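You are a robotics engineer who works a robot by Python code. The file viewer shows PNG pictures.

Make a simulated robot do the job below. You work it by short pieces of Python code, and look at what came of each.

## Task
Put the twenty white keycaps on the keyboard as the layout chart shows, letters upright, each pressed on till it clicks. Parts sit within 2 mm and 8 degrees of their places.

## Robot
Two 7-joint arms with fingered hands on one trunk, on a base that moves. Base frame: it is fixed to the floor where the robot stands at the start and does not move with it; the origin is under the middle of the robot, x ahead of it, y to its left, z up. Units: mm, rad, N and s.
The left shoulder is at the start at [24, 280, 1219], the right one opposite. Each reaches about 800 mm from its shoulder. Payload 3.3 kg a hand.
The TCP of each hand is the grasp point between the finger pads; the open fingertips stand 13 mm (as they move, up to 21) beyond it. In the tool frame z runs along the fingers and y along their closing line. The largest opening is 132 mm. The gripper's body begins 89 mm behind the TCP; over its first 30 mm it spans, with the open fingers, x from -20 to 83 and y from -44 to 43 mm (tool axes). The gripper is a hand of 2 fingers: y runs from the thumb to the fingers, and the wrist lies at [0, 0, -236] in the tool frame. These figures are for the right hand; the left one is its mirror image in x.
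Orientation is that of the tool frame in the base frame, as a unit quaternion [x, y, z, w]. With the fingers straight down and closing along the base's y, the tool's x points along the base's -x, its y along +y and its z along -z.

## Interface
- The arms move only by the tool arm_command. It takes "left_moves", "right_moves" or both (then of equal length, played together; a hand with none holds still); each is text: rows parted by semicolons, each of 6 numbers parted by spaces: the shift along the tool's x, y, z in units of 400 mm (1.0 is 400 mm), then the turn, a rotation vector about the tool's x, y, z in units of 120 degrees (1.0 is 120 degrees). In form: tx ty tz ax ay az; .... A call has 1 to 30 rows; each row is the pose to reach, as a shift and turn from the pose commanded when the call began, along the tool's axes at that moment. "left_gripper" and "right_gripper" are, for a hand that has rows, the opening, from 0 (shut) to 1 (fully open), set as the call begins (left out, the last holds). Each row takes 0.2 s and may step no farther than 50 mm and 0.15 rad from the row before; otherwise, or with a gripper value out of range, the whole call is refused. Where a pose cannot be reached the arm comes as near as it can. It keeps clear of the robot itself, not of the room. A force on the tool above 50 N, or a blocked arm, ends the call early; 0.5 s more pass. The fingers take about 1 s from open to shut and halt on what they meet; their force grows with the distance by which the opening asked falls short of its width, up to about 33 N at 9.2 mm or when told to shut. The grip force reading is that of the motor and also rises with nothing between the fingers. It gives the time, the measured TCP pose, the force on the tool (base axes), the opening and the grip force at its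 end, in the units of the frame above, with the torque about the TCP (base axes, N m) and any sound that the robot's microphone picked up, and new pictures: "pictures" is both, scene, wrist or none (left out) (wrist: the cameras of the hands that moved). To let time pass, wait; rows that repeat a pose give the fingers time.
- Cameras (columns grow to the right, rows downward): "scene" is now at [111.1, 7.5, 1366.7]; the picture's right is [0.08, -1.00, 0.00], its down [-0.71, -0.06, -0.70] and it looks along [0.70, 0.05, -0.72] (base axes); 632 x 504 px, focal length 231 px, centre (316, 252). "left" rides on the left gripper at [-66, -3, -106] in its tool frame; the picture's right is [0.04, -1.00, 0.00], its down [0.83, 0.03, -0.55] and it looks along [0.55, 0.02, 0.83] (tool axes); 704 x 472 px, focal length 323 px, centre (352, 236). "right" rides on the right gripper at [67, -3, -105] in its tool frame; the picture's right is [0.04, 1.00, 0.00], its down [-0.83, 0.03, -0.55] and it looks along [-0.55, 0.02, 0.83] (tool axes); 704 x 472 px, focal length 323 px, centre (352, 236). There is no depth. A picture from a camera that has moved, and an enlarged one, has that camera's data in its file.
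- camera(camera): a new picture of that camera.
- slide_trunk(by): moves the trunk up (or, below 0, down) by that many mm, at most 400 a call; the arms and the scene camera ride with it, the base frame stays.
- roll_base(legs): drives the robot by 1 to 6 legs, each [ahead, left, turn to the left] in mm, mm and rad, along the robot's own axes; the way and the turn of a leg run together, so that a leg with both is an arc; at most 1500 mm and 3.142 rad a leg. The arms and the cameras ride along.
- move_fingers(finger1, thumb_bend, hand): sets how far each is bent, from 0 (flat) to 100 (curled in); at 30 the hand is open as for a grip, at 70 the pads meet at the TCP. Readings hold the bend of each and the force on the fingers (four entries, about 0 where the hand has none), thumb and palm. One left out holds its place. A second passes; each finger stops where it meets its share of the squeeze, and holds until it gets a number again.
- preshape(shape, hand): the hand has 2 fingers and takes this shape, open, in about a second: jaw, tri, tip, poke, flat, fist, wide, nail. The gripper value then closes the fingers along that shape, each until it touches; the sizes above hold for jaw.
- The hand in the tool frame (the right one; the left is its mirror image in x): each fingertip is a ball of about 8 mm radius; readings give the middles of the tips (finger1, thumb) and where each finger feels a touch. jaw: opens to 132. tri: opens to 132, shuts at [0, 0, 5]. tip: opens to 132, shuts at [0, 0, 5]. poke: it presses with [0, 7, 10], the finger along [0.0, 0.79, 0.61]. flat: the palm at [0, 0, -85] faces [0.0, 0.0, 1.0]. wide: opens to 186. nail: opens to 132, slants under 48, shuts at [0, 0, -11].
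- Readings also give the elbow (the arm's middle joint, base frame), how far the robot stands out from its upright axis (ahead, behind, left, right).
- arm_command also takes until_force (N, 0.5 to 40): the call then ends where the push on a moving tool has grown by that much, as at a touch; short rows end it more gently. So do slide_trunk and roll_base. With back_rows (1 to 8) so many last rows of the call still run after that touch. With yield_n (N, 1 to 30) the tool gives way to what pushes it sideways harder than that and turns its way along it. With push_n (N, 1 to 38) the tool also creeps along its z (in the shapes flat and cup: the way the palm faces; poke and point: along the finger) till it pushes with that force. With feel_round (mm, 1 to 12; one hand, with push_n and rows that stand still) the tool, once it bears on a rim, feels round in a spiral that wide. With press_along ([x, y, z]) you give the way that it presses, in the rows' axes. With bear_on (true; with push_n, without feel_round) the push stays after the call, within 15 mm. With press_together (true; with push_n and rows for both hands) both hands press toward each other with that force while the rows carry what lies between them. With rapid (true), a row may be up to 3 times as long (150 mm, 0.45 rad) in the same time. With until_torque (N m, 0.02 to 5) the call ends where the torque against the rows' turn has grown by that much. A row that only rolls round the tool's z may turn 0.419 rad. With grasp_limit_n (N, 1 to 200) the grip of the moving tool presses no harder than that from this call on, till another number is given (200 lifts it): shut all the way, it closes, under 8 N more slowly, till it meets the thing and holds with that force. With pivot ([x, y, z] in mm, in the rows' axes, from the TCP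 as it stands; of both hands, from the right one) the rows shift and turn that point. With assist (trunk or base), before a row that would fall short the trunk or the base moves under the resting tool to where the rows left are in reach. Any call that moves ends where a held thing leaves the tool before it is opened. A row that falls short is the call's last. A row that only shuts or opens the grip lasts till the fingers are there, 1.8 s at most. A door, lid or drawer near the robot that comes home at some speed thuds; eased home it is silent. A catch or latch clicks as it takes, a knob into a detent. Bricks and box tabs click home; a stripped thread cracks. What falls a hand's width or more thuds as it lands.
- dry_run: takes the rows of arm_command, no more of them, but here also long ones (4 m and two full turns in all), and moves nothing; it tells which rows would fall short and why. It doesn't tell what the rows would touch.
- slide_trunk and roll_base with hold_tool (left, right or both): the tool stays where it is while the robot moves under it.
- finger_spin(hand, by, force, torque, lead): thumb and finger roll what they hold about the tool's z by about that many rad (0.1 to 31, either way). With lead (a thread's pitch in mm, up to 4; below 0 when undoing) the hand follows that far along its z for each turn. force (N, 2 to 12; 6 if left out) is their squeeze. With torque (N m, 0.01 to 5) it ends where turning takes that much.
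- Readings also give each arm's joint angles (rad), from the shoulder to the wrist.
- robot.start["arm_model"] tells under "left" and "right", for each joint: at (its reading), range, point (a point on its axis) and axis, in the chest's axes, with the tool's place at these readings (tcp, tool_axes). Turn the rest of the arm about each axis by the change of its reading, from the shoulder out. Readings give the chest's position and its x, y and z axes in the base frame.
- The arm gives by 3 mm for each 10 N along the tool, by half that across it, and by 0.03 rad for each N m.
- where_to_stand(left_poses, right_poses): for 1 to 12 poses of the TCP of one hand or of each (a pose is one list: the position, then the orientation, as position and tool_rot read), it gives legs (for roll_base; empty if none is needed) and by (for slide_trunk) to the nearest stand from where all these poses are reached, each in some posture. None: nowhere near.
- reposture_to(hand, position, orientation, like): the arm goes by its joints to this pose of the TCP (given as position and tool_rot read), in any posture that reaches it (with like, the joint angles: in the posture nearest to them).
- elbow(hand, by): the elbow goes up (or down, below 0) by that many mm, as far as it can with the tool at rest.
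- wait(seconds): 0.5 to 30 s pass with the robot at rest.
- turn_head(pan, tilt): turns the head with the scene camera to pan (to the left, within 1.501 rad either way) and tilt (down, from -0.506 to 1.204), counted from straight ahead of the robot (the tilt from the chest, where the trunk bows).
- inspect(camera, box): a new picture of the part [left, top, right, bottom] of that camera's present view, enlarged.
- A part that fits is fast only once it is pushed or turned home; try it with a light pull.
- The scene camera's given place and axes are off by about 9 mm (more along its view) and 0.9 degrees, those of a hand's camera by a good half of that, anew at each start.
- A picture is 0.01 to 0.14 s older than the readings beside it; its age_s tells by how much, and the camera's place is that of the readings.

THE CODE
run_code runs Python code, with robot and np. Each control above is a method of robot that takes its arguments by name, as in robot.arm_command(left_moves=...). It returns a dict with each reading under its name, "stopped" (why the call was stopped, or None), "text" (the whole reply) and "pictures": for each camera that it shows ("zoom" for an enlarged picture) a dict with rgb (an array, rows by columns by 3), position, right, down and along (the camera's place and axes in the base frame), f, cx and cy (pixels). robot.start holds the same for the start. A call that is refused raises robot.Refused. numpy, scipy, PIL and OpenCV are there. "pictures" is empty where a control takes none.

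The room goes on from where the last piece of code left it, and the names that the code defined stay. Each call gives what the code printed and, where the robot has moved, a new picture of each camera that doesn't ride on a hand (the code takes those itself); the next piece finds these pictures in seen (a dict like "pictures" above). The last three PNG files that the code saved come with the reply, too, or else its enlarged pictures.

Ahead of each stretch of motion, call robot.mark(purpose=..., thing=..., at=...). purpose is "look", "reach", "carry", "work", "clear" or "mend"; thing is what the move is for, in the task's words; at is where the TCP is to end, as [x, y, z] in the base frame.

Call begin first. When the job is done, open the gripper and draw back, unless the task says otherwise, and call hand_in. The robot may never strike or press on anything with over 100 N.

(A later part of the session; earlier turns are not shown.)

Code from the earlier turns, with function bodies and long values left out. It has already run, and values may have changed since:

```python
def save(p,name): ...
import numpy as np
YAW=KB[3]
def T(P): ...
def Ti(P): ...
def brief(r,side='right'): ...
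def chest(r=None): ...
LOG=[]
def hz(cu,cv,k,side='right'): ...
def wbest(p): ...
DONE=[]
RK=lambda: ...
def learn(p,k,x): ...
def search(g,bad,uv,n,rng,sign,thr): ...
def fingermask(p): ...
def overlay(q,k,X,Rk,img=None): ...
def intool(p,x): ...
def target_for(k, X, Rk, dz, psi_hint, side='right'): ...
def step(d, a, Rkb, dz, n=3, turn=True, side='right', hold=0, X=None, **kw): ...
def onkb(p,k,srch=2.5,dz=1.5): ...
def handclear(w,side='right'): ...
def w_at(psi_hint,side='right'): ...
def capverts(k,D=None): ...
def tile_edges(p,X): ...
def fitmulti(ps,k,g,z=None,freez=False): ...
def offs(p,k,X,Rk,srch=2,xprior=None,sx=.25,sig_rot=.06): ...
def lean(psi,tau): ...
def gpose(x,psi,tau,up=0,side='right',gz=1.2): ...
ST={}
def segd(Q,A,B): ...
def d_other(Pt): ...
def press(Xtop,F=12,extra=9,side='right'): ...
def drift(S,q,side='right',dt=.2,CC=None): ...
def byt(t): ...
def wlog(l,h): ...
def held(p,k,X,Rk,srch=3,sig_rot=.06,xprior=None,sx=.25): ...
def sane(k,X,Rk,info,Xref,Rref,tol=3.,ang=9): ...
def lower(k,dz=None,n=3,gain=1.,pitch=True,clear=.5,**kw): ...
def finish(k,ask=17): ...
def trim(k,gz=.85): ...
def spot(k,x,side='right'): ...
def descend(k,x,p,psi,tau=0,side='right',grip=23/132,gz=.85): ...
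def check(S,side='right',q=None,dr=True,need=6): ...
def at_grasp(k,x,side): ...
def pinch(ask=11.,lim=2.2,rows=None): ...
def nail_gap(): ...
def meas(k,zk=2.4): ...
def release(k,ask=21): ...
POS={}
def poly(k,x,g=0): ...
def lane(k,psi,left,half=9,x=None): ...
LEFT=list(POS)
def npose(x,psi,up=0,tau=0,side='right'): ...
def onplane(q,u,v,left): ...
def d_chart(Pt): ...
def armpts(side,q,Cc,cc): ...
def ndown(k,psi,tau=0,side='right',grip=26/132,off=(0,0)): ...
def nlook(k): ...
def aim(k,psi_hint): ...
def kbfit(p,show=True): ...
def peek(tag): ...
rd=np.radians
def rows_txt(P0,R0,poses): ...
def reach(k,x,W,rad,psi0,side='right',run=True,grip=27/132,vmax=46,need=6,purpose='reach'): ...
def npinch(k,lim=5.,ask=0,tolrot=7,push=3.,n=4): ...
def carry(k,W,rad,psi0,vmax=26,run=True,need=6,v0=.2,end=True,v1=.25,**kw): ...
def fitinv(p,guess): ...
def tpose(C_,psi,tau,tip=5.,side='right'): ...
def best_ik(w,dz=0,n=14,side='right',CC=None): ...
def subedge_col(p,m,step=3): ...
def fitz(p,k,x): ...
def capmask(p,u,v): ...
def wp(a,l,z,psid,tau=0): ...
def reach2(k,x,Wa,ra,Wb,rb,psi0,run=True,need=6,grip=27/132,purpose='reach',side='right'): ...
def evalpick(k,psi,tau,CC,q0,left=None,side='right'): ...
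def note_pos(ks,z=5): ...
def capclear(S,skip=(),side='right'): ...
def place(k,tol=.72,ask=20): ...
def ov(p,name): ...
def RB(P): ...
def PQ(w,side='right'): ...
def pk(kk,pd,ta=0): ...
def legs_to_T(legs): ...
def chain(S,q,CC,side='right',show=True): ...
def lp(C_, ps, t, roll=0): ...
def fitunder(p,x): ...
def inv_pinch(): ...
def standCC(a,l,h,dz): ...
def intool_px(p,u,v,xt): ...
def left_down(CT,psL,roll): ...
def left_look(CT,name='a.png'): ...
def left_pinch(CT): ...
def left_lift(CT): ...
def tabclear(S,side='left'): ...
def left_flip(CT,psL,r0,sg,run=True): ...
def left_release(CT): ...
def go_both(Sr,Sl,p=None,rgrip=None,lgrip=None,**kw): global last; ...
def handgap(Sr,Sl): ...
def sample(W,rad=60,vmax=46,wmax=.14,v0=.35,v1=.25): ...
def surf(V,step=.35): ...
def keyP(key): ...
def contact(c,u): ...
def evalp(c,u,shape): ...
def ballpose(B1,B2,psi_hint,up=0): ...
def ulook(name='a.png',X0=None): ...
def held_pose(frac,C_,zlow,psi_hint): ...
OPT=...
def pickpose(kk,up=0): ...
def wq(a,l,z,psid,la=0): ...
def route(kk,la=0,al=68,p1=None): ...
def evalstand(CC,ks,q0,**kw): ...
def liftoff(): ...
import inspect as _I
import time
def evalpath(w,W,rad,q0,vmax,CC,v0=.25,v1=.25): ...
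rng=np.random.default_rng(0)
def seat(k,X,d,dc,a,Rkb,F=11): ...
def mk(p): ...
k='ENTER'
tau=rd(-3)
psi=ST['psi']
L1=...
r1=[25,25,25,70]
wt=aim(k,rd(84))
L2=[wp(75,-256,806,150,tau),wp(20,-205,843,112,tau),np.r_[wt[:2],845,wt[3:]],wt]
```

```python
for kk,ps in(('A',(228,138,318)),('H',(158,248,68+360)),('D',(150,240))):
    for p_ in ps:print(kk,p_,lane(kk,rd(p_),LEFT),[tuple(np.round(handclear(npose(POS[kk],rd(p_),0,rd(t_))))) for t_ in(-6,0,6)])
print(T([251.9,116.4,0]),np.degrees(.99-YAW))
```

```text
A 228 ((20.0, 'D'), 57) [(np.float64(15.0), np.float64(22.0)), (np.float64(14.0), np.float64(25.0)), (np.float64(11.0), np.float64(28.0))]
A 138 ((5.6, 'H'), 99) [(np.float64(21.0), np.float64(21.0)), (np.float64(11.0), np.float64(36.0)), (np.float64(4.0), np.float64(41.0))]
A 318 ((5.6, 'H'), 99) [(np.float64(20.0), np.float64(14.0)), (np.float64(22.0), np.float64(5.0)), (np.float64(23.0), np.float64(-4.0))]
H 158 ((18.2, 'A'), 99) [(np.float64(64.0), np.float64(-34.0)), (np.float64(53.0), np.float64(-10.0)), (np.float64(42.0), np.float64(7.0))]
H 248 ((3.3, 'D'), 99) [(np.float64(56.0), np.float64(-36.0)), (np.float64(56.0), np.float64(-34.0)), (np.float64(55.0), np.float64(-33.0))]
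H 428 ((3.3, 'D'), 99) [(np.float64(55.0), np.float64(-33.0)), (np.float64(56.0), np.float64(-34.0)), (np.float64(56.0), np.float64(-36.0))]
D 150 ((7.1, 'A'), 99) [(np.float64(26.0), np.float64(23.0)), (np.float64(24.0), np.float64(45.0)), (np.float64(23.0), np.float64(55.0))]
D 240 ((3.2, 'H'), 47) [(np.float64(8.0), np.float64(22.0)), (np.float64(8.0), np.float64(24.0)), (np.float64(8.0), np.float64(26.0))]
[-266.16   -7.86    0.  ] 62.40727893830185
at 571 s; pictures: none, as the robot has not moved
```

```python
print(OPT)
q0=np.array([0.86,0.58,-1.63,2.03,-1.43,-0.75,2.2])
for st in [(-266,-8,62.4,0),(-270,5,72,0),(-272,7,78,0),(-272,7,78,20),(-268,25,74,0),(-268,25,78,0),(-265,45,72,0),(-262,60,70,0)]:
    CCs=standCC(*st);sh=T(CCs[1]+CCs[0]@[24,-280,0]);print(st,sh.round())
    evalstand(CCs,['A','H','D'],q0,al=58)
```

```text
{'C': (213, 7, 264), 'L': (180, 6, 444), 'E': (266, 0, 174), 'ENTER': (180, 0, 444), 'A': (228, 0, 264), 'H': (158, 7, 264), 'D': (151, 0, 264)}
(-266, -8, 62.4, 0) [  -6. -114. 1337.]
  A q4 0.23 sw [ 52. 486. 988.]  n 29 q [ 0.92  0.47 -1.64  1.95 -1.44 -0.67  0.97] elbow [ 185.   19. 1172.] arm -1 at 3 hand [16. 20.] table 58 err 0.0 margin 0.03
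  H q4 0.24 sw [-108.  227.  519.]  n 28 q [ 0.84 -0.28 -1.72  0.03 -1.35 -0.09 -0.13] elbow [ -12.  105. 1154.] arm -48 at 24 hand [16. 14.] table 58 err 277.8 margin 0.0
  D q4 0.27 sw [-305.  583. 1035.]  n 30 q [ 1.29  0.36 -2.27  2.12 -0.98 -0.62  1.18] elbow [ 186.   74. 1243.] arm -3 at 0 hand [11. 20.] table 58 err 1.4 margin 0.0
(-270, 5, 72, 0) [   4.  -56. 1337.]
  A q4 0.95 sw [ 77. 485. 395.]  n 29 q [ 0.92  0.62 -1.77  2.14 -1.36 -0.76  1.18] elbow [ 203.   77. 1179.] arm 6 at 2 hand [16. 20.] table 58 err 0.0 margin 0.11
  H q4 0.34 sw [ 70. 706. 389.]  n 28 q [ 0.71  0.71 -1.84  2.34 -1.42 -1.04  1.33] elbow [ 210.   25. 1153.] arm 3 at 1 hand [16. 14.] table 58 err 0.0 margin 0.04
  D q4 0.57 sw [ 14. 564. 395.]  n 30 q [ 0.82  0.67 -1.75  2.24 -1.42 -0.87  1.25] elbow [ 207.   54. 1166.] arm 4 at 3 hand [11. 20.] table 58 err 0.0 margin 0.05
(-272, 7, 78, 0) [   7.  -25. 1337.]
  A q4 1.09 sw [ 49. 580. 375.]  n 29 q [ 0.81  0.71 -1.72  2.22 -1.39 -0.84  1.27] elbow [ 206.   98. 1171.] arm 5 at 2 hand [16. 20.] table 58 err 0.0 margin 0.03
  H q4 0.69 sw [184. 824. 353.]  n 28 q [ 0.68  0.74 -1.94  2.37 -1.35 -1.15  1.42] elbow [ 208.   65. 1151.] arm -2 at 0 hand [16. 14.] table 58 err 0.0 margin 0.02
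  D q4 0.81 sw [ 35. 659. 383.]  n 30 q [ 0.81  0.72 -1.86  2.3  -1.35 -0.95  1.35] elbow [ 208.   93. 1169.] arm 2 at 2 hand [11. 20.] table 58 err 0.0 margin 0.02
(-272, 7, 78, 20) [   7.  -25. 1357.]
  A q4 1.06 sw [ 57. 306. 372.]  n 29 q [ 0.55  0.73 -1.42  2.12 -1.44 -0.92  1.06] elbow [ 202.   54. 1160.] arm 16 at 2 hand [16. 20.] table 58 err 0.0 margin 0.02
  H q4 0.59 sw [ 51. 322. 343.]  n 28 q [ 0.27  0.9  -1.45  2.28 -1.15 -1.18  0.84] elbow [ 223.  -23. 1163.] arm 13 at 0 hand [16. 14.] table 58 err 0.0 margin 0.21
  D q4 0.77 sw [ 35. 333. 365.]  n 30 q [ 0.5   0.78 -1.49  2.2  -1.39 -1.01  1.08] elbow [ 210.   35. 1160.] arm 15 at 3 hand [11. 20.] table 58 err 0.0 margin 0.08
(-268, 25, 74, 0) [   8.  -26. 1337.]
  A q4 1.08 sw [ 60. 614. 385.]  n 29 q [ 0.82  0.66 -1.73  2.22 -1.42 -0.84  1.26] elbow [ 206.   93. 1166.] arm 4 at 2 hand [16. 20.] table 58 err 0.0 margin 0.04
  H q4 0.68 sw [181. 918. 363.]  n 28 q [ 0.72  0.7  -1.99  2.37 -1.37 -1.14  1.43] elbow [ 208.   62. 1150.] arm -3 at 0 hand [16. 14.] table 58 err 0.0 margin 0.07
  D q4 0.81 sw [ 37. 696. 391.]  n 30 q [ 0.85  0.66 -1.92  2.3  -1.35 -0.95  1.35] elbow [ 208.   93. 1169.] arm 1 at 3 hand [11. 20.] table 58 err 0.0 margin 0.12
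(-268, 25, 78, 0) [  11.   -7. 1337.]
  A q4 1.19 sw [ 75. 661. 377.]  n 29 q [ 0.85  0.69 -1.83  2.26 -1.36 -0.89  1.35] elbow [ 207.  123. 1172.] arm 9 at 2 hand [16. 20.] table 58 err 0.0 margin 0.07
  H q4 0.84 sw [ 332. 1386.  340.]  n 28 q [ 0.63  0.7  -1.97  2.38 -1.46 -1.22  1.56] elbow [ 201.   79. 1138.] arm -1 at 0 hand [16. 14.] table 58 err 0.0 margin 0.01
  D q4 0.95 sw [100. 793. 381.]  n 30 q [ 0.84  0.67 -1.98  2.33 -1.31 -1.01  1.44] elbow [ 204.  121. 1167.] arm 4 at 2 hand [11. 20.] table 58 err 0.0 margin 0.11
(-265, 45, 72, 0) [   9.  -16. 1337.]
  A q4 1.12 sw [ 58. 653. 386.]  n 29 q [ 0.88  0.62 -1.86  2.24 -1.37 -0.86  1.3 ] elbow [ 207.  110. 1172.] arm 3 at 2 hand [16. 20.] table 58 err 0.0 margin 0.06
  H q4 0.75 sw [ 189. 1137.  355.]  n 28 q [ 0.7   0.68 -2.02  2.37 -1.4  -1.18  1.44] elbow [ 208.   64. 1144.] arm -3 at 0 hand [16. 14.] table 58 err 0.0 margin 0.07
  D q4 0.87 sw [ 47. 812. 391.]  n 30 q [ 0.83  0.64 -1.94  2.31 -1.38 -0.98  1.38] elbow [ 208.   96. 1163.] arm 0 at 3 hand [11. 20.] table 58 err 0.0 margin 0.09
(-262, 60, 70, 0) [  10.  -10. 1337.]
  A q4 1.13 sw [ 49. 718. 388.]  n 29 q [ 0.87  0.6  -1.87  2.25 -1.39 -0.88  1.31] elbow [ 207.  110. 1168.] arm 2 at 2 hand [16. 20.] table 58 err 0.0 margin 0.07
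  H q4 0.78 sw [ 111. 1544.  351.]  n 28 q [ 0.66  0.68 -2.    2.38 -1.45 -1.21  1.45] elbow [ 208.   57. 1139.] arm -4 at 0 hand [16. 14.] table 58 err 0.0 margin 0.02
  D q4 0.9 sw [ 53. 853. 392.]  n 30 q [ 0.82  0.62 -1.95  2.32 -1.4  -1.    1.39] elbow [ 208.   96. 1159.] arm -1 at 3 hand [11. 20.] table 58 err 0.0 margin 0.06
at 571 s; pictures: none, as the robot has not moved
```

```python
def legclear(a,l,h):
    out=[]
    for P in([-57,-255],[-41,-255],[-57,255],[-41,255],[-158,346],[-57,-290],[-57,290]):
        d_=np.array(P)-[a,l];u=np.abs([d_@[np.cos(rd(h)),np.sin(rd(h))],d_@[-np.sin(rd(h)),np.cos(rd(h))]])-162
        out.append(round(float(np.linalg.norm(np.maximum(u,0))-93)))
    return out
print(legclear(-266,-8,62.4))
for st in [(-272,7,76,30),(-272,7,78,30),(-272,7,78,40),(-272,12,80,40),(-270,20,76,35),(-270,20,78,45)]:
    CCs=standCC(*st);sh=T(CCs[1]+CCs[0]@[24,-280,0]);print(st,sh.round(),legclear(*st[:3]))
    evalstand(CCs,['A','H','D'],q0,al=58)
```

```text
[45, 59, 75, 82, 109, 61, 106]
(-272, 7, 76, 30) [   6.  -35. 1367.] [24, 38, 38, 42, 102, 47, 72]
  A q4 0.97 sw [ 45. 254. 365.]  n 29 q [ 0.57  0.71 -1.45  2.06 -1.37 -0.91  0.96] elbow [ 200.   43. 1169.] arm 17 at 3 hand [16. 20.] table 58 err 0.0 margin 0.1
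  H q4 0.28 sw [ 25. 249. 366.]  n 28 q [ 0.15  0.89 -1.29  2.23 -1.12 -1.16  0.65] elbow [ 216.  -57. 1167.] arm 13 at 2 hand [16. 14.] table 58 err 0.0 margin 0.26
  D q4 0.61 sw [  8. 280. 355.]  n 30 q [ 0.52  0.77 -1.52  2.14 -1.3  -0.99  0.96] elbow [ 209.   24. 1170.] arm 17 at 3 hand [11. 20.] table 58 err 0.0 margin 0.17
(-272, 7, 78, 30) [   7.  -25. 1367.] [21, 34, 32, 36, 100, 45, 67]
  A q4 1.02 sw [ 43. 257. 363.]  n 29 q [ 0.58  0.74 -1.49  2.09 -1.33 -0.92  0.99] elbow [ 205.   56. 1173.] arm 19 at 3 hand [16. 20.] table 58 err 0.0 margin 0.14
  H q4 0.52 sw [ 10. 246. 337.]  n 28 q [ 0.29  0.93 -1.53  2.24 -0.93 -1.17  0.66] elbow [ 229.  -23. 1179.] arm 18 at 0 hand [16. 14.] table 58 err 0.0 margin 0.25
  D q4 0.72 sw [ 14. 279. 354.]  n 30 q [ 0.53  0.79 -1.57  2.16 -1.25 -1.01  0.98] elbow [ 213.   37. 1174.] arm 19 at 3 hand [11. 20.] table 58 err 0.0 margin 0.22
(-272, 7, 78, 40) [   7.  -25. 1377.] [21, 34, 32, 36, 100, 45, 67]
  A q4 0.99 sw [ 29. 216. 357.]  n 29 q [ 0.61  0.74 -1.57  2.05 -1.22 -0.91  0.92] elbow [ 206.   60. 1186.] arm 20 at 3 hand [16. 20.] table 58 err 0.0 margin 0.25
  H q4 0.42 sw [-15. 190. 337.]  n 28 q [ 0.31  0.93 -1.61  2.2  -0.76 -1.15  0.53] elbow [ 231.  -22. 1191.] arm 18 at 0 hand [16. 14.] table 58 err 0.0 margin 0.3
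  D q4 0.67 sw [ -6. 235. 345.]  n 30 q [ 0.56  0.8  -1.65  2.12 -1.12 -1.    0.9 ] elbow [ 215.   41. 1187.] arm 20 at 3 hand [11. 20.] table 58 err 0.0 margin 0.31
(-272, 12, 80, 40) [   8.  -10. 1377.] [22, 34, 22, 27, 94, 49, 56]
  A q4 1.06 sw [ 19. 219. 362.]  n 29 q [ 0.63  0.77 -1.65  2.08 -1.15 -0.93  0.95] elbow [ 210.   79. 1192.] arm 20 at 3 hand [16. 20.] table 58 err 0.0 margin 0.3
  H q4 0.62 sw [-36. 163. 327.]  n 28 q [ 0.33  0.97 -1.74  2.21 -0.52 -1.17  0.41] elbow [ 237.   -2. 1198.] arm 18 at 0 hand [16. 14.] table 58 err 0.0 margin 0.29
  D q4 0.81 sw [ -7. 229. 352.]  n 30 q [ 0.57  0.82 -1.73  2.15 -1.03 -1.03  0.91] elbow [ 218.   60. 1192.] arm 20 at 3 hand [11. 20.] table 58 err 0.0 margin 0.3
(-270, 20, 76, 35) [   8.  -22. 1372.] [30, 43, 25, 28, 88, 55, 59]
  A q4 1.01 sw [ 39. 239. 360.]  n 29 q [ 0.58  0.73 -1.53  2.07 -1.29 -0.93  0.95] elbow [ 205.   55. 1176.] arm 19 at 3 hand [16. 20.] table 58 err 0.0 margin 0.18
  H q4 0.5 sw [ -6. 210. 330.]  n 28 q [ 0.29  0.94 -1.58  2.22 -0.81 -1.17  0.53] elbow [ 231.  -30. 1185.] arm 18 at 0 hand [16. 14.] table 58 err 0.0 margin 0.27
  D q4 0.72 sw [  9. 257. 348.]  n 30 q [ 0.53  0.79 -1.6   2.15 -1.2  -1.02  0.92] elbow [ 214.   34. 1178.] arm 19 at 4 hand [11. 20.] table 58 err 0.0 margin 0.27
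(-270, 20, 78, 45) [   9.  -12. 1382.] [28, 40, 19, 23, 87, 54, 53]
  A q4 1.03 sw [ 15. 203. 359.]  n 29 q [ 0.64  0.75 -1.67  2.06 -1.13 -0.93  0.91] elbow [ 210.   75. 1194.] arm 20 at 3 hand [16. 20.] table 58 err 0.0 margin 0.32
  H q4 0.57 sw [-43. 152. 325.]  n 28 q [ 0.36  0.95 -1.77  2.19 -0.5  -1.17  0.38] elbow [ 236.   -7. 1201.] arm 18 at 0 hand [16. 14.] table 58 err 0.0 margin 0.31
  D q4 0.77 sw [-15. 214. 347.]  n 30 q [ 0.58  0.8  -1.75  2.13 -1.   -1.03  0.86] elbow [ 218.   55. 1195.] arm 20 at 3 hand [11. 20.] table 58 err 0.0 margin 0.32
at 571 s; pictures: none, as the robot has not moved
```

```python
robot.mark(purpose='reach',thing='keycap A',at=[float(POS['A'][0]),float(POS['A'][1]),798.])
last=robot.slide_trunk(by=40);LOG.append(last);brief(last,'right');print(last['left_position'],last['chest position'])
assert not last['stopped'] and last['right_position'][2]>860
bx,by,bh=last['robot x, y, heading'];tg=Ti([-270,16,0])[:2];th=rd(78.5)+YAW;dh=th-bh;hm=bh+dh*.25;dv=tg-[bx,by]
leg=[float(dv@[np.cos(hm),np.sin(hm)]),float(dv@[-np.sin(hm),np.cos(hm)]),float(dh)];print(leg)
last=robot.roll_base(legs=[leg]);LOG.append(last);brief(last,'right');bx,by,bh=last['robot x, y, heading'];print(T([bx,by,0]),np.degrees(bh-YAW),legclear(*T([bx,by,0])[:2],np.degrees(bh-YAW)),T(last['left_position']),last['left_ft_force'])
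Hh=hz(352,236,1.3);Xk,Rkb,F=kbfit(Hh);save(Hh,'a.png')
```

```text
t 572.3 stop None pos [510.  -23.4 869.4] T [   4.51 -121.41  869.4 ] F [-0.6, 0.1, -0.3] open 0.2 grip 15.0
[330.1, 351.3, 917.4] [251.7, 117.4, 1376.5]
[20.333342691678556, 13.056425172665055, 0.28087096813167034]
t 573.7 stop None pos [536.9  77.9 870.4] T [ 21.25 -17.94 870.4 ] F [-0.7, 0.5, -1.3] open 0.2 grip 14.6
[-273.57   16.03    0.  ] 78.33550564293873 [28, 40, 23, 27, 92, 53, 57] [-284.94  264.62  919.4 ] [0.0, -0.7, -0.2]
  kb feats 17 shift [-0.6   0.09  0.1 ] [0.1  0.09 0.01] res 0.19
at 574 s; pictures: scene, a.png
```

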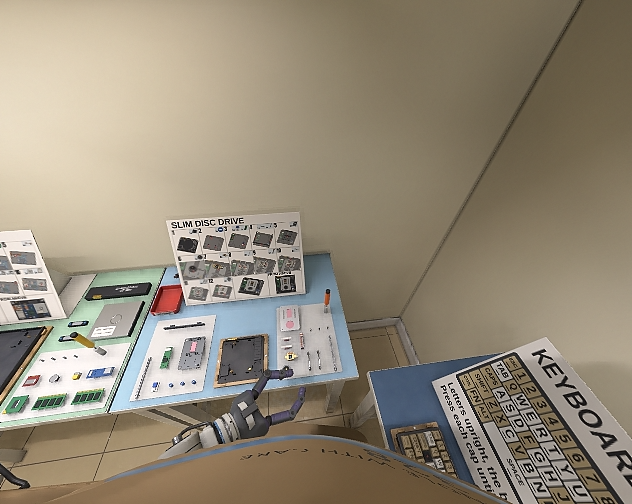

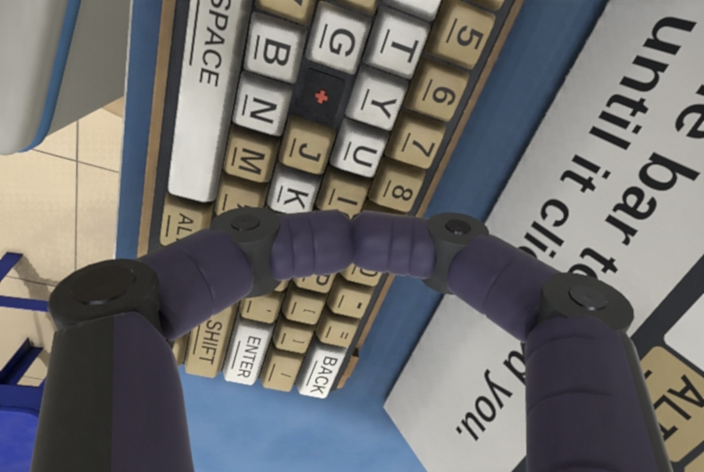

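```python
k='A';x=POS[k];psi=rd(228);tau=0;CC=chest();q0=np.array(last['right_joint angles']);w0=w_at(rd(100));print(np.degrees(w0[3:]))
W=[wp(48,-110,868,145),wp(65,-254,860,188),wp(356,-256,850,198),wp(361,-55,846,198,rd(2)),wp(356,70,842,208,rd(2)),npose(x,psi,28,tau)]
rad=[50,70,60,40,40]
S=sample([w0]+W+[npose(x,psi,0,tau)],rad=rad+[5]);qp=chain(S,q0,CC)
reach(k,x,W,rad,rd(100),run=False)
```

```text
[100.71   3.47  -1.38]
  n 29 q [ 0.38  1.04 -0.93  0.92 -0.9  -0.13  0.08] elbow [ 256.    6. 1230.] arm 24 at 24 hand [14. 24.] table 56 err 0.0 margin 0.18
rows 28 hand to chart 20 at 13 to wall 24 | sim q [ 0.36  1.13 -0.89  1.09 -0.95 -0.15  0.17] elbow [ 268.5    -7.82 1249.93] arm clear 23 max err 0.0
    every row is in reach
at 574 s; pictures: scene
```

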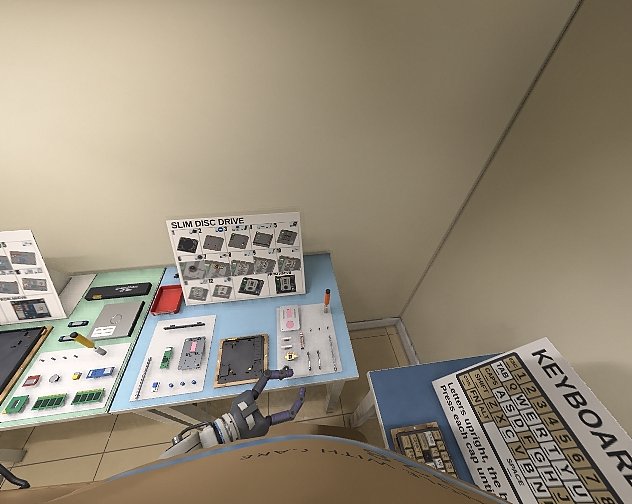

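```python
x=reach(k,x,W,rad,rd(100))
note_pos(['D','H'])
```

```text
rows 28 hand to chart 20 at 13 to wall 24 | sim q [ 0.36  1.13 -0.89  1.09 -0.95 -0.15  0.17] elbow [ 268.5    -7.82 1249.93] arm clear 23 max err 0.0
    every row is in reach
t 579.7 stop None pos [871.3 200.7 824.1] T [341.84 137.38 824.1 ] F [0.5, -0.6, 0.1] open 24.8 grip 0.1
    ["right joints allow a turn about the tool's z of: [6.283, -3.491]"]
    n 28 err [ 1.36  0.84 -1.5 ] [-0.1   0.15 -0.06] q [ 0.35  1.15 -0.91  1.12 -0.92 -0.14  0.2 ] elbow [ 271.5   -8.1 1253.9]
  cap [870.18 200.43  -2.3  808.09] -132.0 z by size 807.8 rms 0.42
D [336.1 190.8 808.1] -210.4 22.6 808.0 moved [ 0.11  0.81 -0.01] False
H [391.2 169.8 808.4] -202.8 0.69 808.9 moved [-0.26  0.17 -0.03] True
at 580 s; pictures: scene, c.png
```

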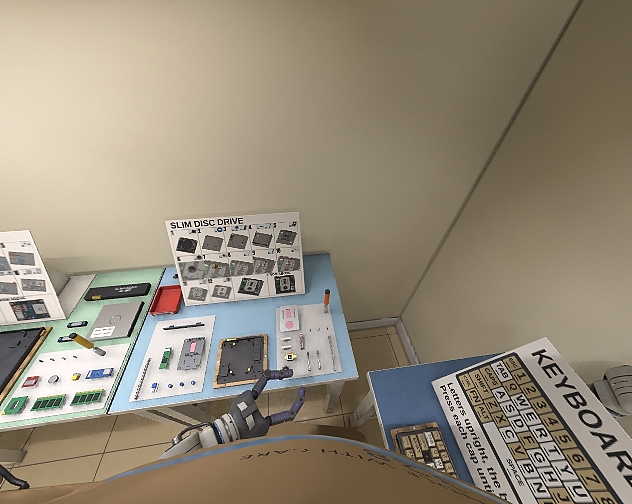

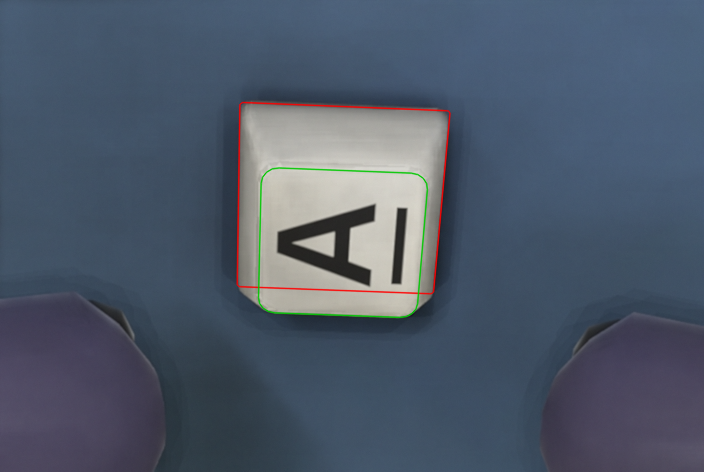

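```python
ndown(k,psi,tau,grip=25/132)
```

```text
t 581.7 stop None pos [872.5 200.  797.8] T [343.1 136.8 797.8] F [-0.3, 0.3, -0.1] open 25.2 grip 0.0
    ["right joints allow a turn about the tool's z of: [6.283, -3.84]"]
    n 5 err [ 2.32 -0.43  0.5 ] [-0.06  0.15 -0.06] q [ 0.37  1.06 -0.95  0.96 -0.89 -0.12  0.11] elbow [ 259.69    4.59 1232.1 ]
  cap in tool [  1.69   0.75 -10.29] yaw 0.1 rms 0.39 z by size 808.2 tips [[0.4, 21.1, -10.7], [-0.3, -20.3, -10.3]] [0.1, 0.0, 0.0, 0.0, 0.1, 0.1]
at 582 s; pictures: scene, a.png
```

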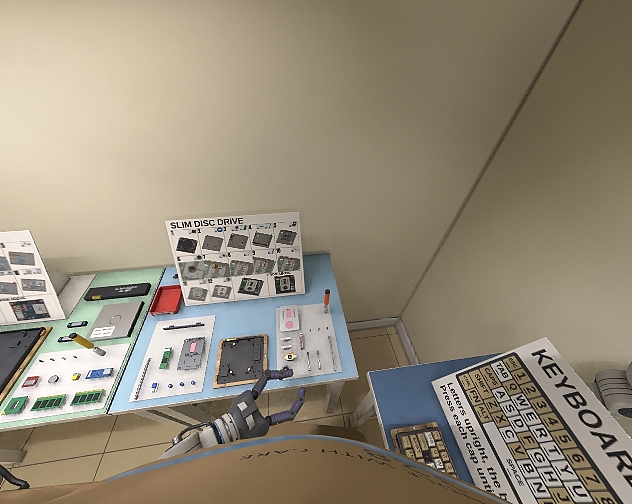

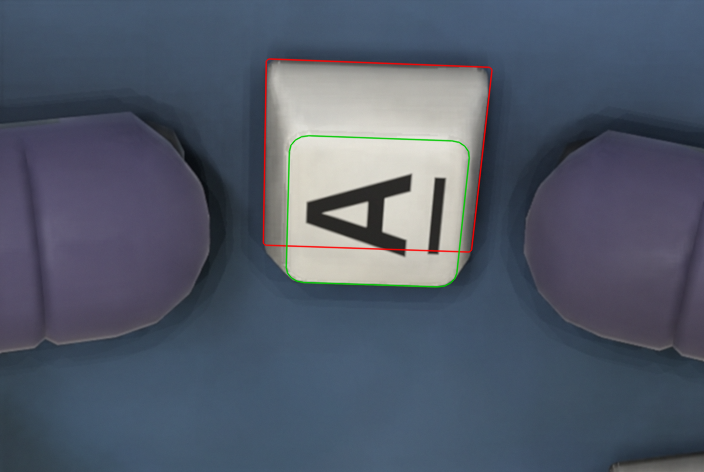

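```python
def pinch_lift(k):
    try:npinch(k,lim=2.9,push=2.,ask=11)
    except AssertionError as e:
        f=last['right_finger forces'];print(e);assert str(e)=='poor pinch' and min(f[0],f[4])>1.1 and ST['X'][2]<-10
    liftoff()
pinch_lift(k);psi=ST['psi'];print(np.degrees(psi))
```

```text
t 582.4 stop None pos [869.6 199.5 797.9] T [340.27 136.02 797.9 ] F [-0.7, 0.1, 1.5] open 25.2 grip 0.0
    ["right joints allow a turn about the tool's z of: [6.283, -3.84]"]
  set down [1.6, 0.0, 0.1, 0.0, 0.0, 0.1]
  cap in tool [ -0.88   0.47 -10.56] yaw 0.2 rms 0.45 z by size 807.7 tips [[0.1, 19.7, -11.8], [-0.3, -20.3, -10.3]] [1.6, 0.0, 0.1, 0.0, 0.0, 0.1]
t 584.0 stop None pos [869.7 199.3 797.5] T [340.39 135.83 797.5 ] F [0.3, 0.4, 2.6] open 12.4 grip 2.8
    ["right joints allow a turn about the tool's z of: [6.283, -3.84]"]
  tips [[-0.1, 12.7, -11.8], [0.3, -16.2, -12.0]] [[-0.3, 7.6, -6.2], [-0.1, -9.8, -6.7]] [3.0, 0.1, 0.0, 0.0, 2.7, 0.1]
  in hand [ -1.03  -0.89 -10.82] [-0.   -0.5  -0.06] (178, 104, 0.13, [-0.05, 0.63], 1.0)
t 585.6 stop None pos [870.8 199.  799.7] T [341.51 135.64 799.7 ] F [-0.2, -1.0, -0.2] open 11.9 grip 2.5
    ["right joints allow a turn about the tool's z of: [6.283, -3.84]"]
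  lifted tips [[-0.1, 12.7, -11.8], [-0.1, -16.3, -11.3]] [[-0.5, 6.8, -5.9], [-0.5, -9.2, -8.1]] [2.2, 0.0, 0.0, 0.1, 2.1, 0.0] 
   in hand [ -0.51  -1.04 -11.26] d [ 0.52 -0.15 -0.44] [0.22 1.66 0.12] (178, 110, 0.19, [-0.02, -0.58], 1.0)
227.95953013271998
at 586 s; pictures: scene, a.png, b.png
```

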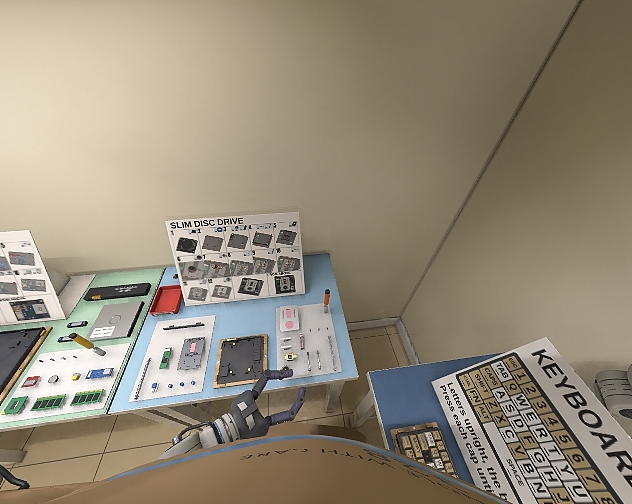

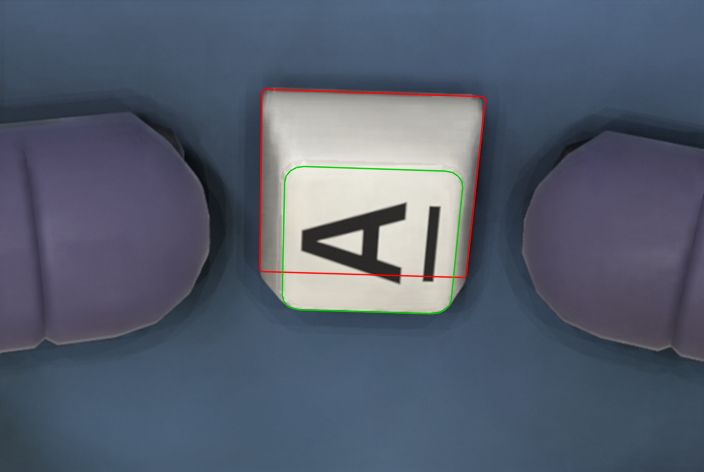

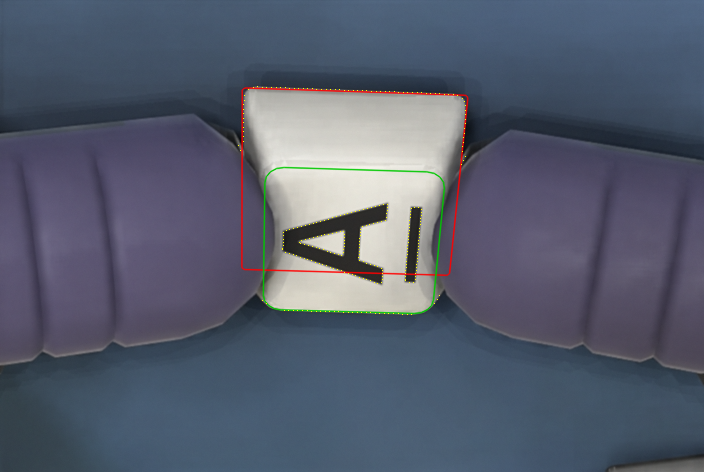

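```python
L1=[wp(350,70,804,212,rd(1)),wp(361,-55,804,198,rd(2)),wp(361,-120,804,198,rd(2)),wp(357,-215,804,198,rd(1))]
r1=[30,30,25]
w=w_at(psi);S=sample([w]+L1,rad=r1,vmax=14,v0=.2,v1=.25);print(len(S),capclear(np.vstack([w,S]),skip=(k,)))
carry(k,L1,r1,psi,vmax=14,v0=.2,end=False,need=5)
assert ST['X'][2]<-9.4
L2=[wp(345,-258,804,202),wp(190,-256,804,222),wp(105,-245,805,236)]
carry(k,L2,[50,40],rd(198),vmax=14,v0=.25,end=False,need=5)
```

```text
29 (22.0, 'D', 0.0)
rows 29 hand to chart 17 at 0 to wall 24 | sim q [-0.79  1.23 -0.91  0.97  0.17  0.34  0.8 ] elbow [ 253.94 -146.76 1280.9 ] arm clear 25 max err 0.0
    every row is in reach
    swing [ -7.19 -36.1   87.13]
t 592.4 stop None pos [ 851.2 -152.1  805.1] T [ 356.78 -215.68  805.1 ] F [-0.2, -0.7, 0.2] open 11.7 grip 2.7
    ["right joints allow a turn about the tool's z of: [6.283, -4.538]"]
    n 29 err [-0.28 -0.65  1.1 ] [-0.05 -0.39  0.01] q [-0.81  1.22 -0.89  0.98  0.17  0.33  0.8 ] elbow [ 253.72 -146.44 1283.7 ]
  tips [[-0.1, 12.7, -11.8], [-0.1, -16.3, -11.3]] [[-0.4, 6.4, -6.4], [-0.2, -9.1, -7.6]] [1.9, 0.0, 0.0, 0.0, 1.9, 0.0]
  in hand [ -0.59  -1.05 -10.49] creep 0.64 [ 0.66  0.3  -0.01] (178, 107, 0.21, [-0.01, -0.75], 0.99)
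rows 23 hand to chart 34 at 16 to wall 29 | sim q [-0.96  1.06 -1.12  1.67  0.58 -0.37 -0.19] elbow [ 218.76 -197.52 1272.07] arm clear 29 max err 0.0
    every row is in reach
    swing [ 1.72  3.45 54.11]
t 597.4 stop None pos [ 598.1 -155.1  806.1] T [ 105.23 -243.73  806.1 ] F [0.1, 0.0, -0.5] open 11.9 grip 3.1
    ["right joints allow a turn about the tool's z of: [3.316, -2.967]"]
    n 23 err [0.35 1.24 1.1 ] [-0.15  0.25  0.26] q [-0.91  1.07 -1.2   1.65  0.62 -0.36 -0.16] elbow [ 220.29 -184.14 1269.  ]
  tips [[-0.1, 12.7, -11.8], [0.5, -15.5, -11.6]] [[1.1, 6.9, -5.8], [0.6, -8.8, -6.4]] [2.5, 0.0, 0.0, 0.1, 2.5, 0.0]
  in hand [ -0.56  -0.47 -10.33] creep 0.2 [ 1.28  0.02 -0.02] (178, 106, 0.18, [0.0, -0.72], 1.0)
at 597 s; pictures: scene, b.png
```

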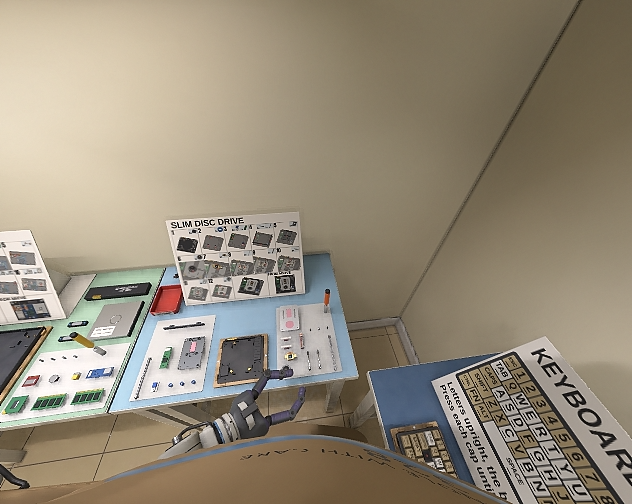

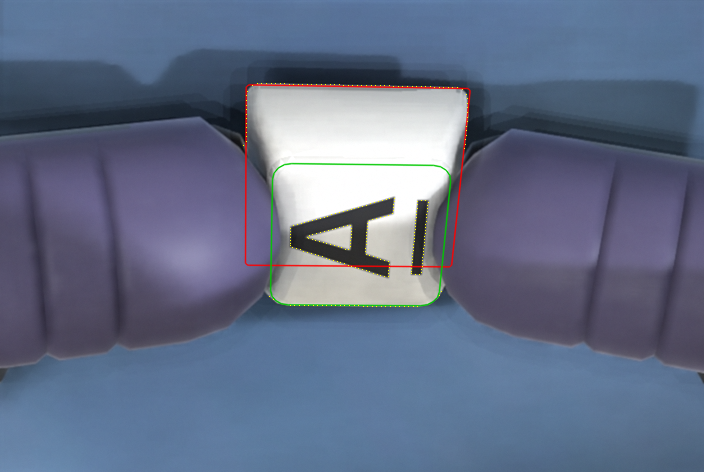

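```python
def lastleg(k,psi0,hint=264,tmax=35):
    wt=aim(k,rd(hint));print(np.degrees(wt[3:]),T(wt[:3]))
    q0=np.array(last['right_joint angles']);w=w_at(rd(psi0));CC=chest();res=[];t0=time.time();lk=T(wt[:3])[1]
    mk=lambda p:[wq(p[0],p[1],843,p[2],p[3]),wq(p[4],p[5],844,p[6],p[7]),np.r_[wt[:2],845,wt[3:]],wt]
    lo=np.array([35,-205,psi0,0,20,lk-130,psi0,0,9.]);hi=np.array([95,-188,hint,12,70,lk-25,hint,12,17.])
    while time.time()-t0<tmax:
        p=lo+(hi-lo)*rng.random(9) if len(res)<30 or rng.random()<.2 else np.clip(res[rng.integers(4)][1]+(hi-lo)*.12*rng.standard_normal(9),lo,hi)
        if p[2]>p[6]:continue
        e=evalpath(w,mk(p),[30,50,6],q0,p[8],CC)
        if e and e[1]>13:res.append((e[2][2]+.15*abs(e[2][0])+.03*abs(e[2][1]),p,e));res.sort(key=lambda r:r[0])
    for r_ in res[:3]:print(round(r_[0]),r_[1].round(1),r_[2])
    p=res[0][1];carry(k,mk(p),[30,50,6],rd(psi0),vmax=p[8],v0=.25,need=5,run=False);return mk(p),p[8]
W3,vm=lastleg(k,236)
```

```text
[264.48   1.75   2.05] [  1.36  99.17 838.99]
118 [  61.1 -188.   245.7    0.1   28.6  -30.8  263.5    0.4   14.3] (30, np.float64(17.53913585923475), array([ 10.5 , 189.26, 110.56]))
118 [  56.6 -188.   244.6    0.3   22.7  -30.8  263.4    0.7   14.3] (30, np.float64(21.53000127421877), array([  6.59, 197.06, 111.3 ]))
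118 [  64.1 -188.   243.1    0.9   37.2  -21.2  264.     0.    14.3] (30, np.float64(14.195031982880415), array([ 23.11, 173.36, 109.62]))
rows 30 hand to chart 18 at 8 to wall 258 | sim q [ 0.02  0.72 -0.82  2.05 -1.34 -1.06  0.51] elbow [ 183.99  -34.44 1146.44] arm clear 40 max err 0.0
    every row is in reach
    swing [ 10.5  189.26 110.56]
at 597 s; pictures: scene
```

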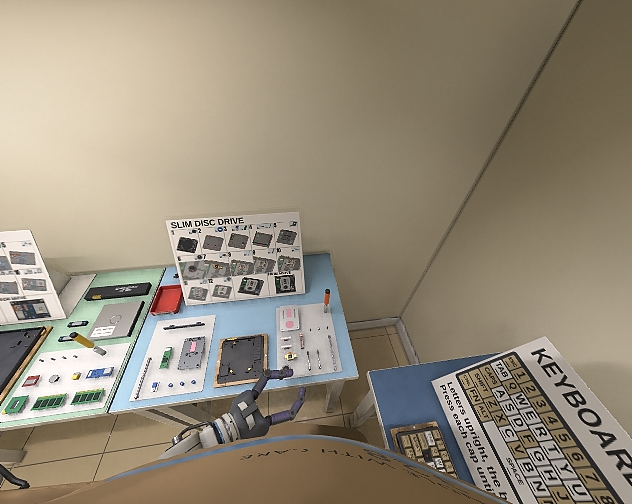

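```python
d=carry(k,W3,[30,50,6],rd(236),vmax=vm,v0=.25,need=5)
```

```text
rows 30 hand to chart 18 at 8 to wall 258 | sim q [ 0.02  0.72 -0.82  2.05 -1.34 -1.06  0.51] elbow [ 183.99  -34.44 1146.44] arm clear 40 max err 0.0
    every row is in reach
    swing [ 10.5  189.26 110.56]
t 604.6 stop None pos [529.9 192.2 838.6] T [  2.96  95.11 838.6 ] F [0.9, -0.4, 0.1] open 10.5 grip 1.1
    ["right joints allow a turn about the tool's z of: [2.618, -3.84]"]
    n 30 err [ 1.19 -4.2  -0.39] [ 0.17 -0.37 -0.16] q [ 0.09  0.78 -0.96  2.07 -1.25 -1.04  0.54] elbow [ 195.25  -21.42 1159.3 ]
  tips [[0.6, 13.1, -10.1], [-0.9, -15.7, -10.6]] [[-0.4, 6.6, -9.6], [-0.3, -8.9, -9.6]] [1.1, 0.0, 0.0, 0.0, 0.9, 0.0]
  kb feats 14 shift [-0.89  0.05 -0.05] [-0.01 -0.01 -0.02] res 0.09
  in hand [-0.55 -0.72 -9.09] creep 1.26 [-1.11 -0.2   0.03] (178, 109, 0.21, [0.07, -0.64], 1.0) 
  from seat (right, back, up) [ 3.59  1.42 14.59] turn [-0.82 -0.14  0.1 ]
at 605 s; pictures: scene, b.png
```

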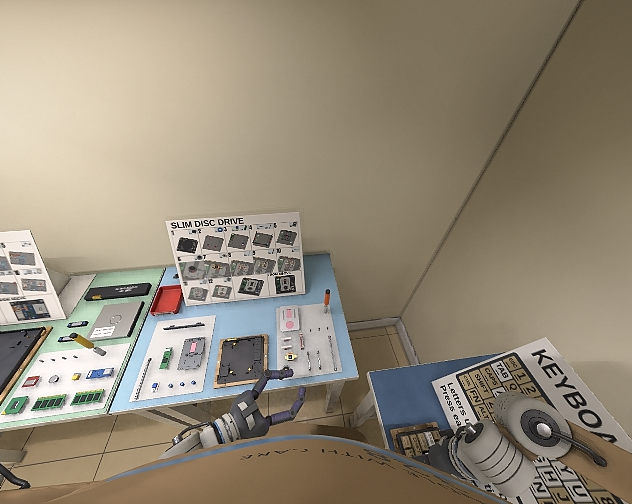

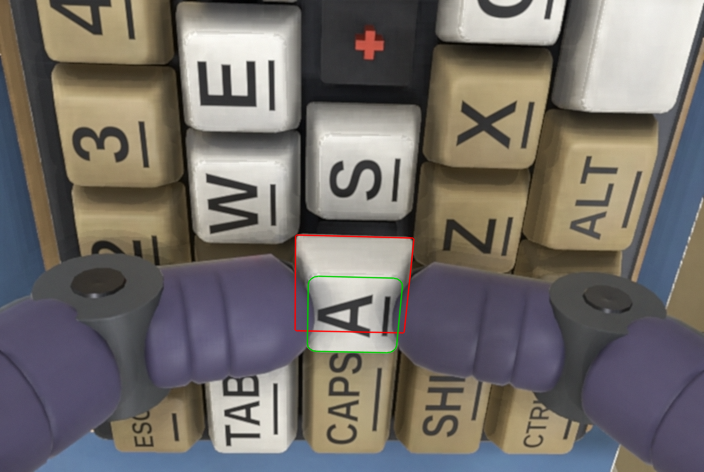

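```python
place('A');print(DONE,LEFT)
```

```text
aim dz 8.7 shift [-2.57  0.87  5.98] turn [ 0.  -0.   0.1]
t 605.5 stop None pos [527.9 196.  831.8] T [  0.6   98.69 831.8 ] F [0.1, 0.1, -0.5] open 10.5 grip 1.0
    ["right joints allow a turn about the tool's z of: [2.793, -3.84]"]
  tips [[0.6, 13.1, -10.1], [-0.9, -15.7, -10.6]] [[-0.2, 5.7, -9.4], [0.6, -7.8, -9.2]] [1.1, 0.0, 0.0, 0.0, 1.0, 0.1]
  kb feats 13 shift [-0.45 -0.08  0.86] [-0.02  0.12 -0.01] res 0.07
  in hand [-0.54 -0.72 -9.1 ] creep 0.01 [0.04 0.07 0.  ] (178, 109, 0.22, [0.08, -0.63], 1.0) 
  from seat (right, back, up) [ 0.41 -1.32  8.61] turn [-0.8   0.23  0.16]
  aim dz 8.4 shift [-0.37 -1.2   0.14] turn [ 0.   -0.01  0.16]
t 606.2 stop None pos [529.6 197.2 832.1] T [  2.17 100.05 832.1 ] F [0.6, 0.2, 0.3] open 10.5 grip 0.6
    ["right joints allow a turn about the tool's z of: [2.967, -3.84]"]
  tips [[0.6, 13.1, -10.1], [-0.9, -15.7, -10.6]] [[0.3, 5.8, -9.6], [0.3, -7.8, -9.9]] [0.9, 0.1, 0.1, 0.0, 1.1, 0.1]
  kb feats 13 shift [-0.5  -0.77  0.12] [0.01 0.1  0.1 ] res 0.07
  in hand [-0.54 -0.72 -9.09] creep 0.0 [-0.02  0.03 -0.01] (178, 109, 0.2, [0.08, -0.65], 0.97) 
  from seat (right, back, up) [-0.43 -0.17  8.42] turn [-0.78  0.25  0.13]
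  gap 1.1
t 607.1 stop None pos [529.5 197.  832.1] T [  2.09  99.84 832.1 ] F [-0.8, 0.1, -1.0] open 19.3 grip 0.1
    ["right joints allow a turn about the tool's z of: [2.967, -3.84]"]
  tips [[-0.2, 18.0, -9.3], [-0.3, -18.6, -11.4]] None
  kb feats 13 shift [-0.84 -0.91  0.08] [0.01 0.08 0.02] res 0.05
  in tool [-0.75 -1.27 -1.79] (178, 106, 0.09, [-0.14, -0.32], 1.0) | top from seat [-0.2  -0.05  1.02] if centred [ 0.   -0.03  1.32] turn [ 0.22 -0.21  0.16]
t 607.6 stop None pos [528.9 197.5 835.2] T [  1.44 100.28 835.2 ] F [-0.3, 0.8, -1.2] open 19.4 grip 0.1
    ["right joints allow a turn about the tool's z of: [2.793, -3.84]"]
t 610.4 stop stopped in row 7 (right hand): the force on the tool changed by as much as was asked; the commanded pose now lies on the row's line, as far along as the tool got pos [529.  198.3 830.3] T [  1.46 101.09 830.3 ] F [0.3, -1.1, 2.2] open 0.0 grip 15.5
    ["right joints allow a turn about the tool's z of: [6.109, -4.014]", 'heard: snap', "stopped in row 7 (right hand): the force on the tool changed by as much as was asked; the commanded pose now lies on the row's line, as far along as the tool got"]
  CLICK A 18
['Y', 'SPACE', 'N', 'B', 'S', 'G', 'BACK', 'W', 'R', 'TAB', 'K', 'T', 'U', 'C', 'L', 'E', 'ENTER', 'A'] ['H', 'D']
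at 610 s; pictures: scene, b.png, a.png
```

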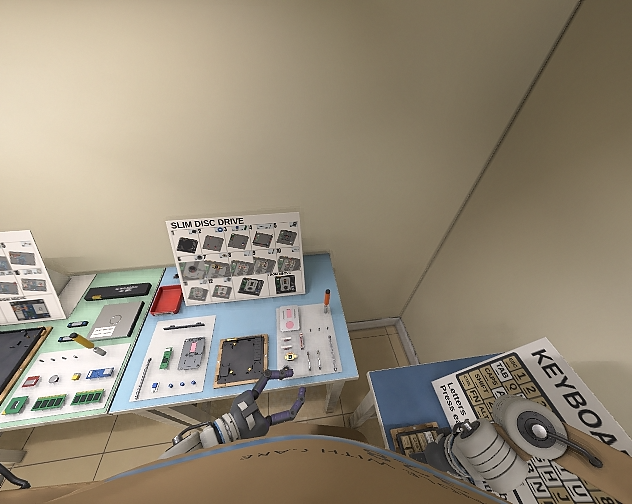

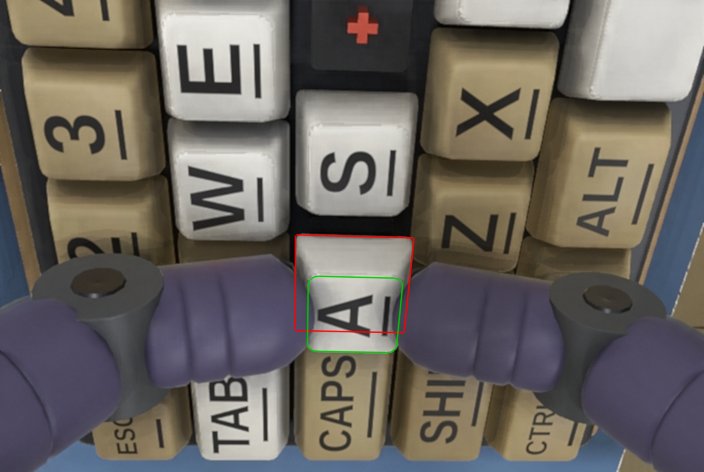

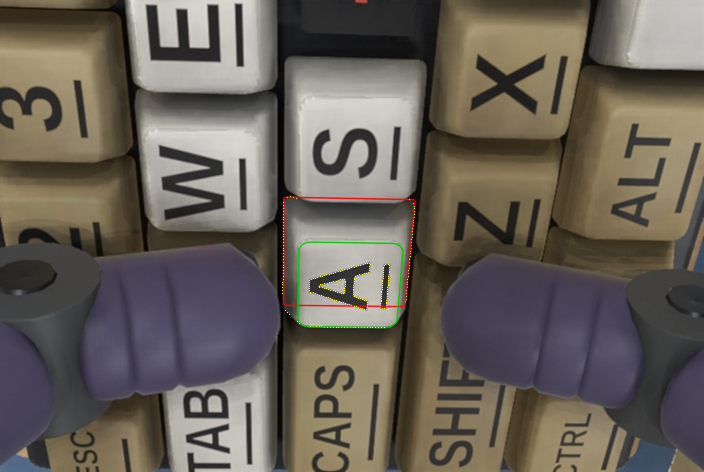

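```python
CC=chest();q0=np.array(last['right_joint angles']);w0=w_at(rd(264));print(T(w0[:3]))
print(lane('H',rd(157.2),LEFT),lane('D',rd(149.7),LEFT))
k='H';x=POS[k];psi=rd(157.2)
for t_ in(7,9,11):
    tau=rd(t_)
    W=[np.r_[w0[:2],852,w0[3:]],wp(40,-20,860,250),wp(60,-254,860,222),wp(356,-256,850,198),wp(361,-55,846,198,rd(2)),wp(368,95,842,180,rd(6)),npose(x,psi,28,tau)]
    rad=[15,50,70,60,40,40]
    S=sample([w0]+W+[npose(x,psi,0,tau)],rad=rad+[5]);qp=chain(S,q0,CC);print(t_,handclear(npose(x,psi,0,tau)),capclear(S,skip=('H',)))
```

```text
[  1.46 101.09 830.3 ]
((38.7, 'D'), 99) ((38.5, 'H'), 99)
  n 27 q [ 0.57  0.8  -0.66  0.37 -0.91 -0.36  0.82] elbow [ 227.   71. 1211.] arm 1 at 24 hand [29.  8.] table 55 err 0.0 margin 0.08
7 (np.float64(40.69570815537636), np.float64(7.703628177380438)) (39.1, 'D', 26.0)
  n 27 q [ 0.51  0.83 -0.64  0.5  -0.91 -0.42  0.9 ] elbow [ 230.   57. 1208.] arm 7 at 24 hand [29.  9.] table 55 err 0.0 margin 0.08
9 (np.float64(37.505374589261955), np.float64(9.342131615391907)) (38.8, 'D', 26.0)
  n 27 q [ 0.47  0.84 -0.63  0.59 -0.89 -0.47  0.95] elbow [ 231.   49. 1205.] arm 13 at 24 hand [30. 11.] table 54 err 0.0 margin 0.08
11 (np.float64(34.47245995236354), np.float64(10.77965873182552)) (38.5, 'D', 26.0)
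at 610 s; pictures: none, as the robot has not moved
```

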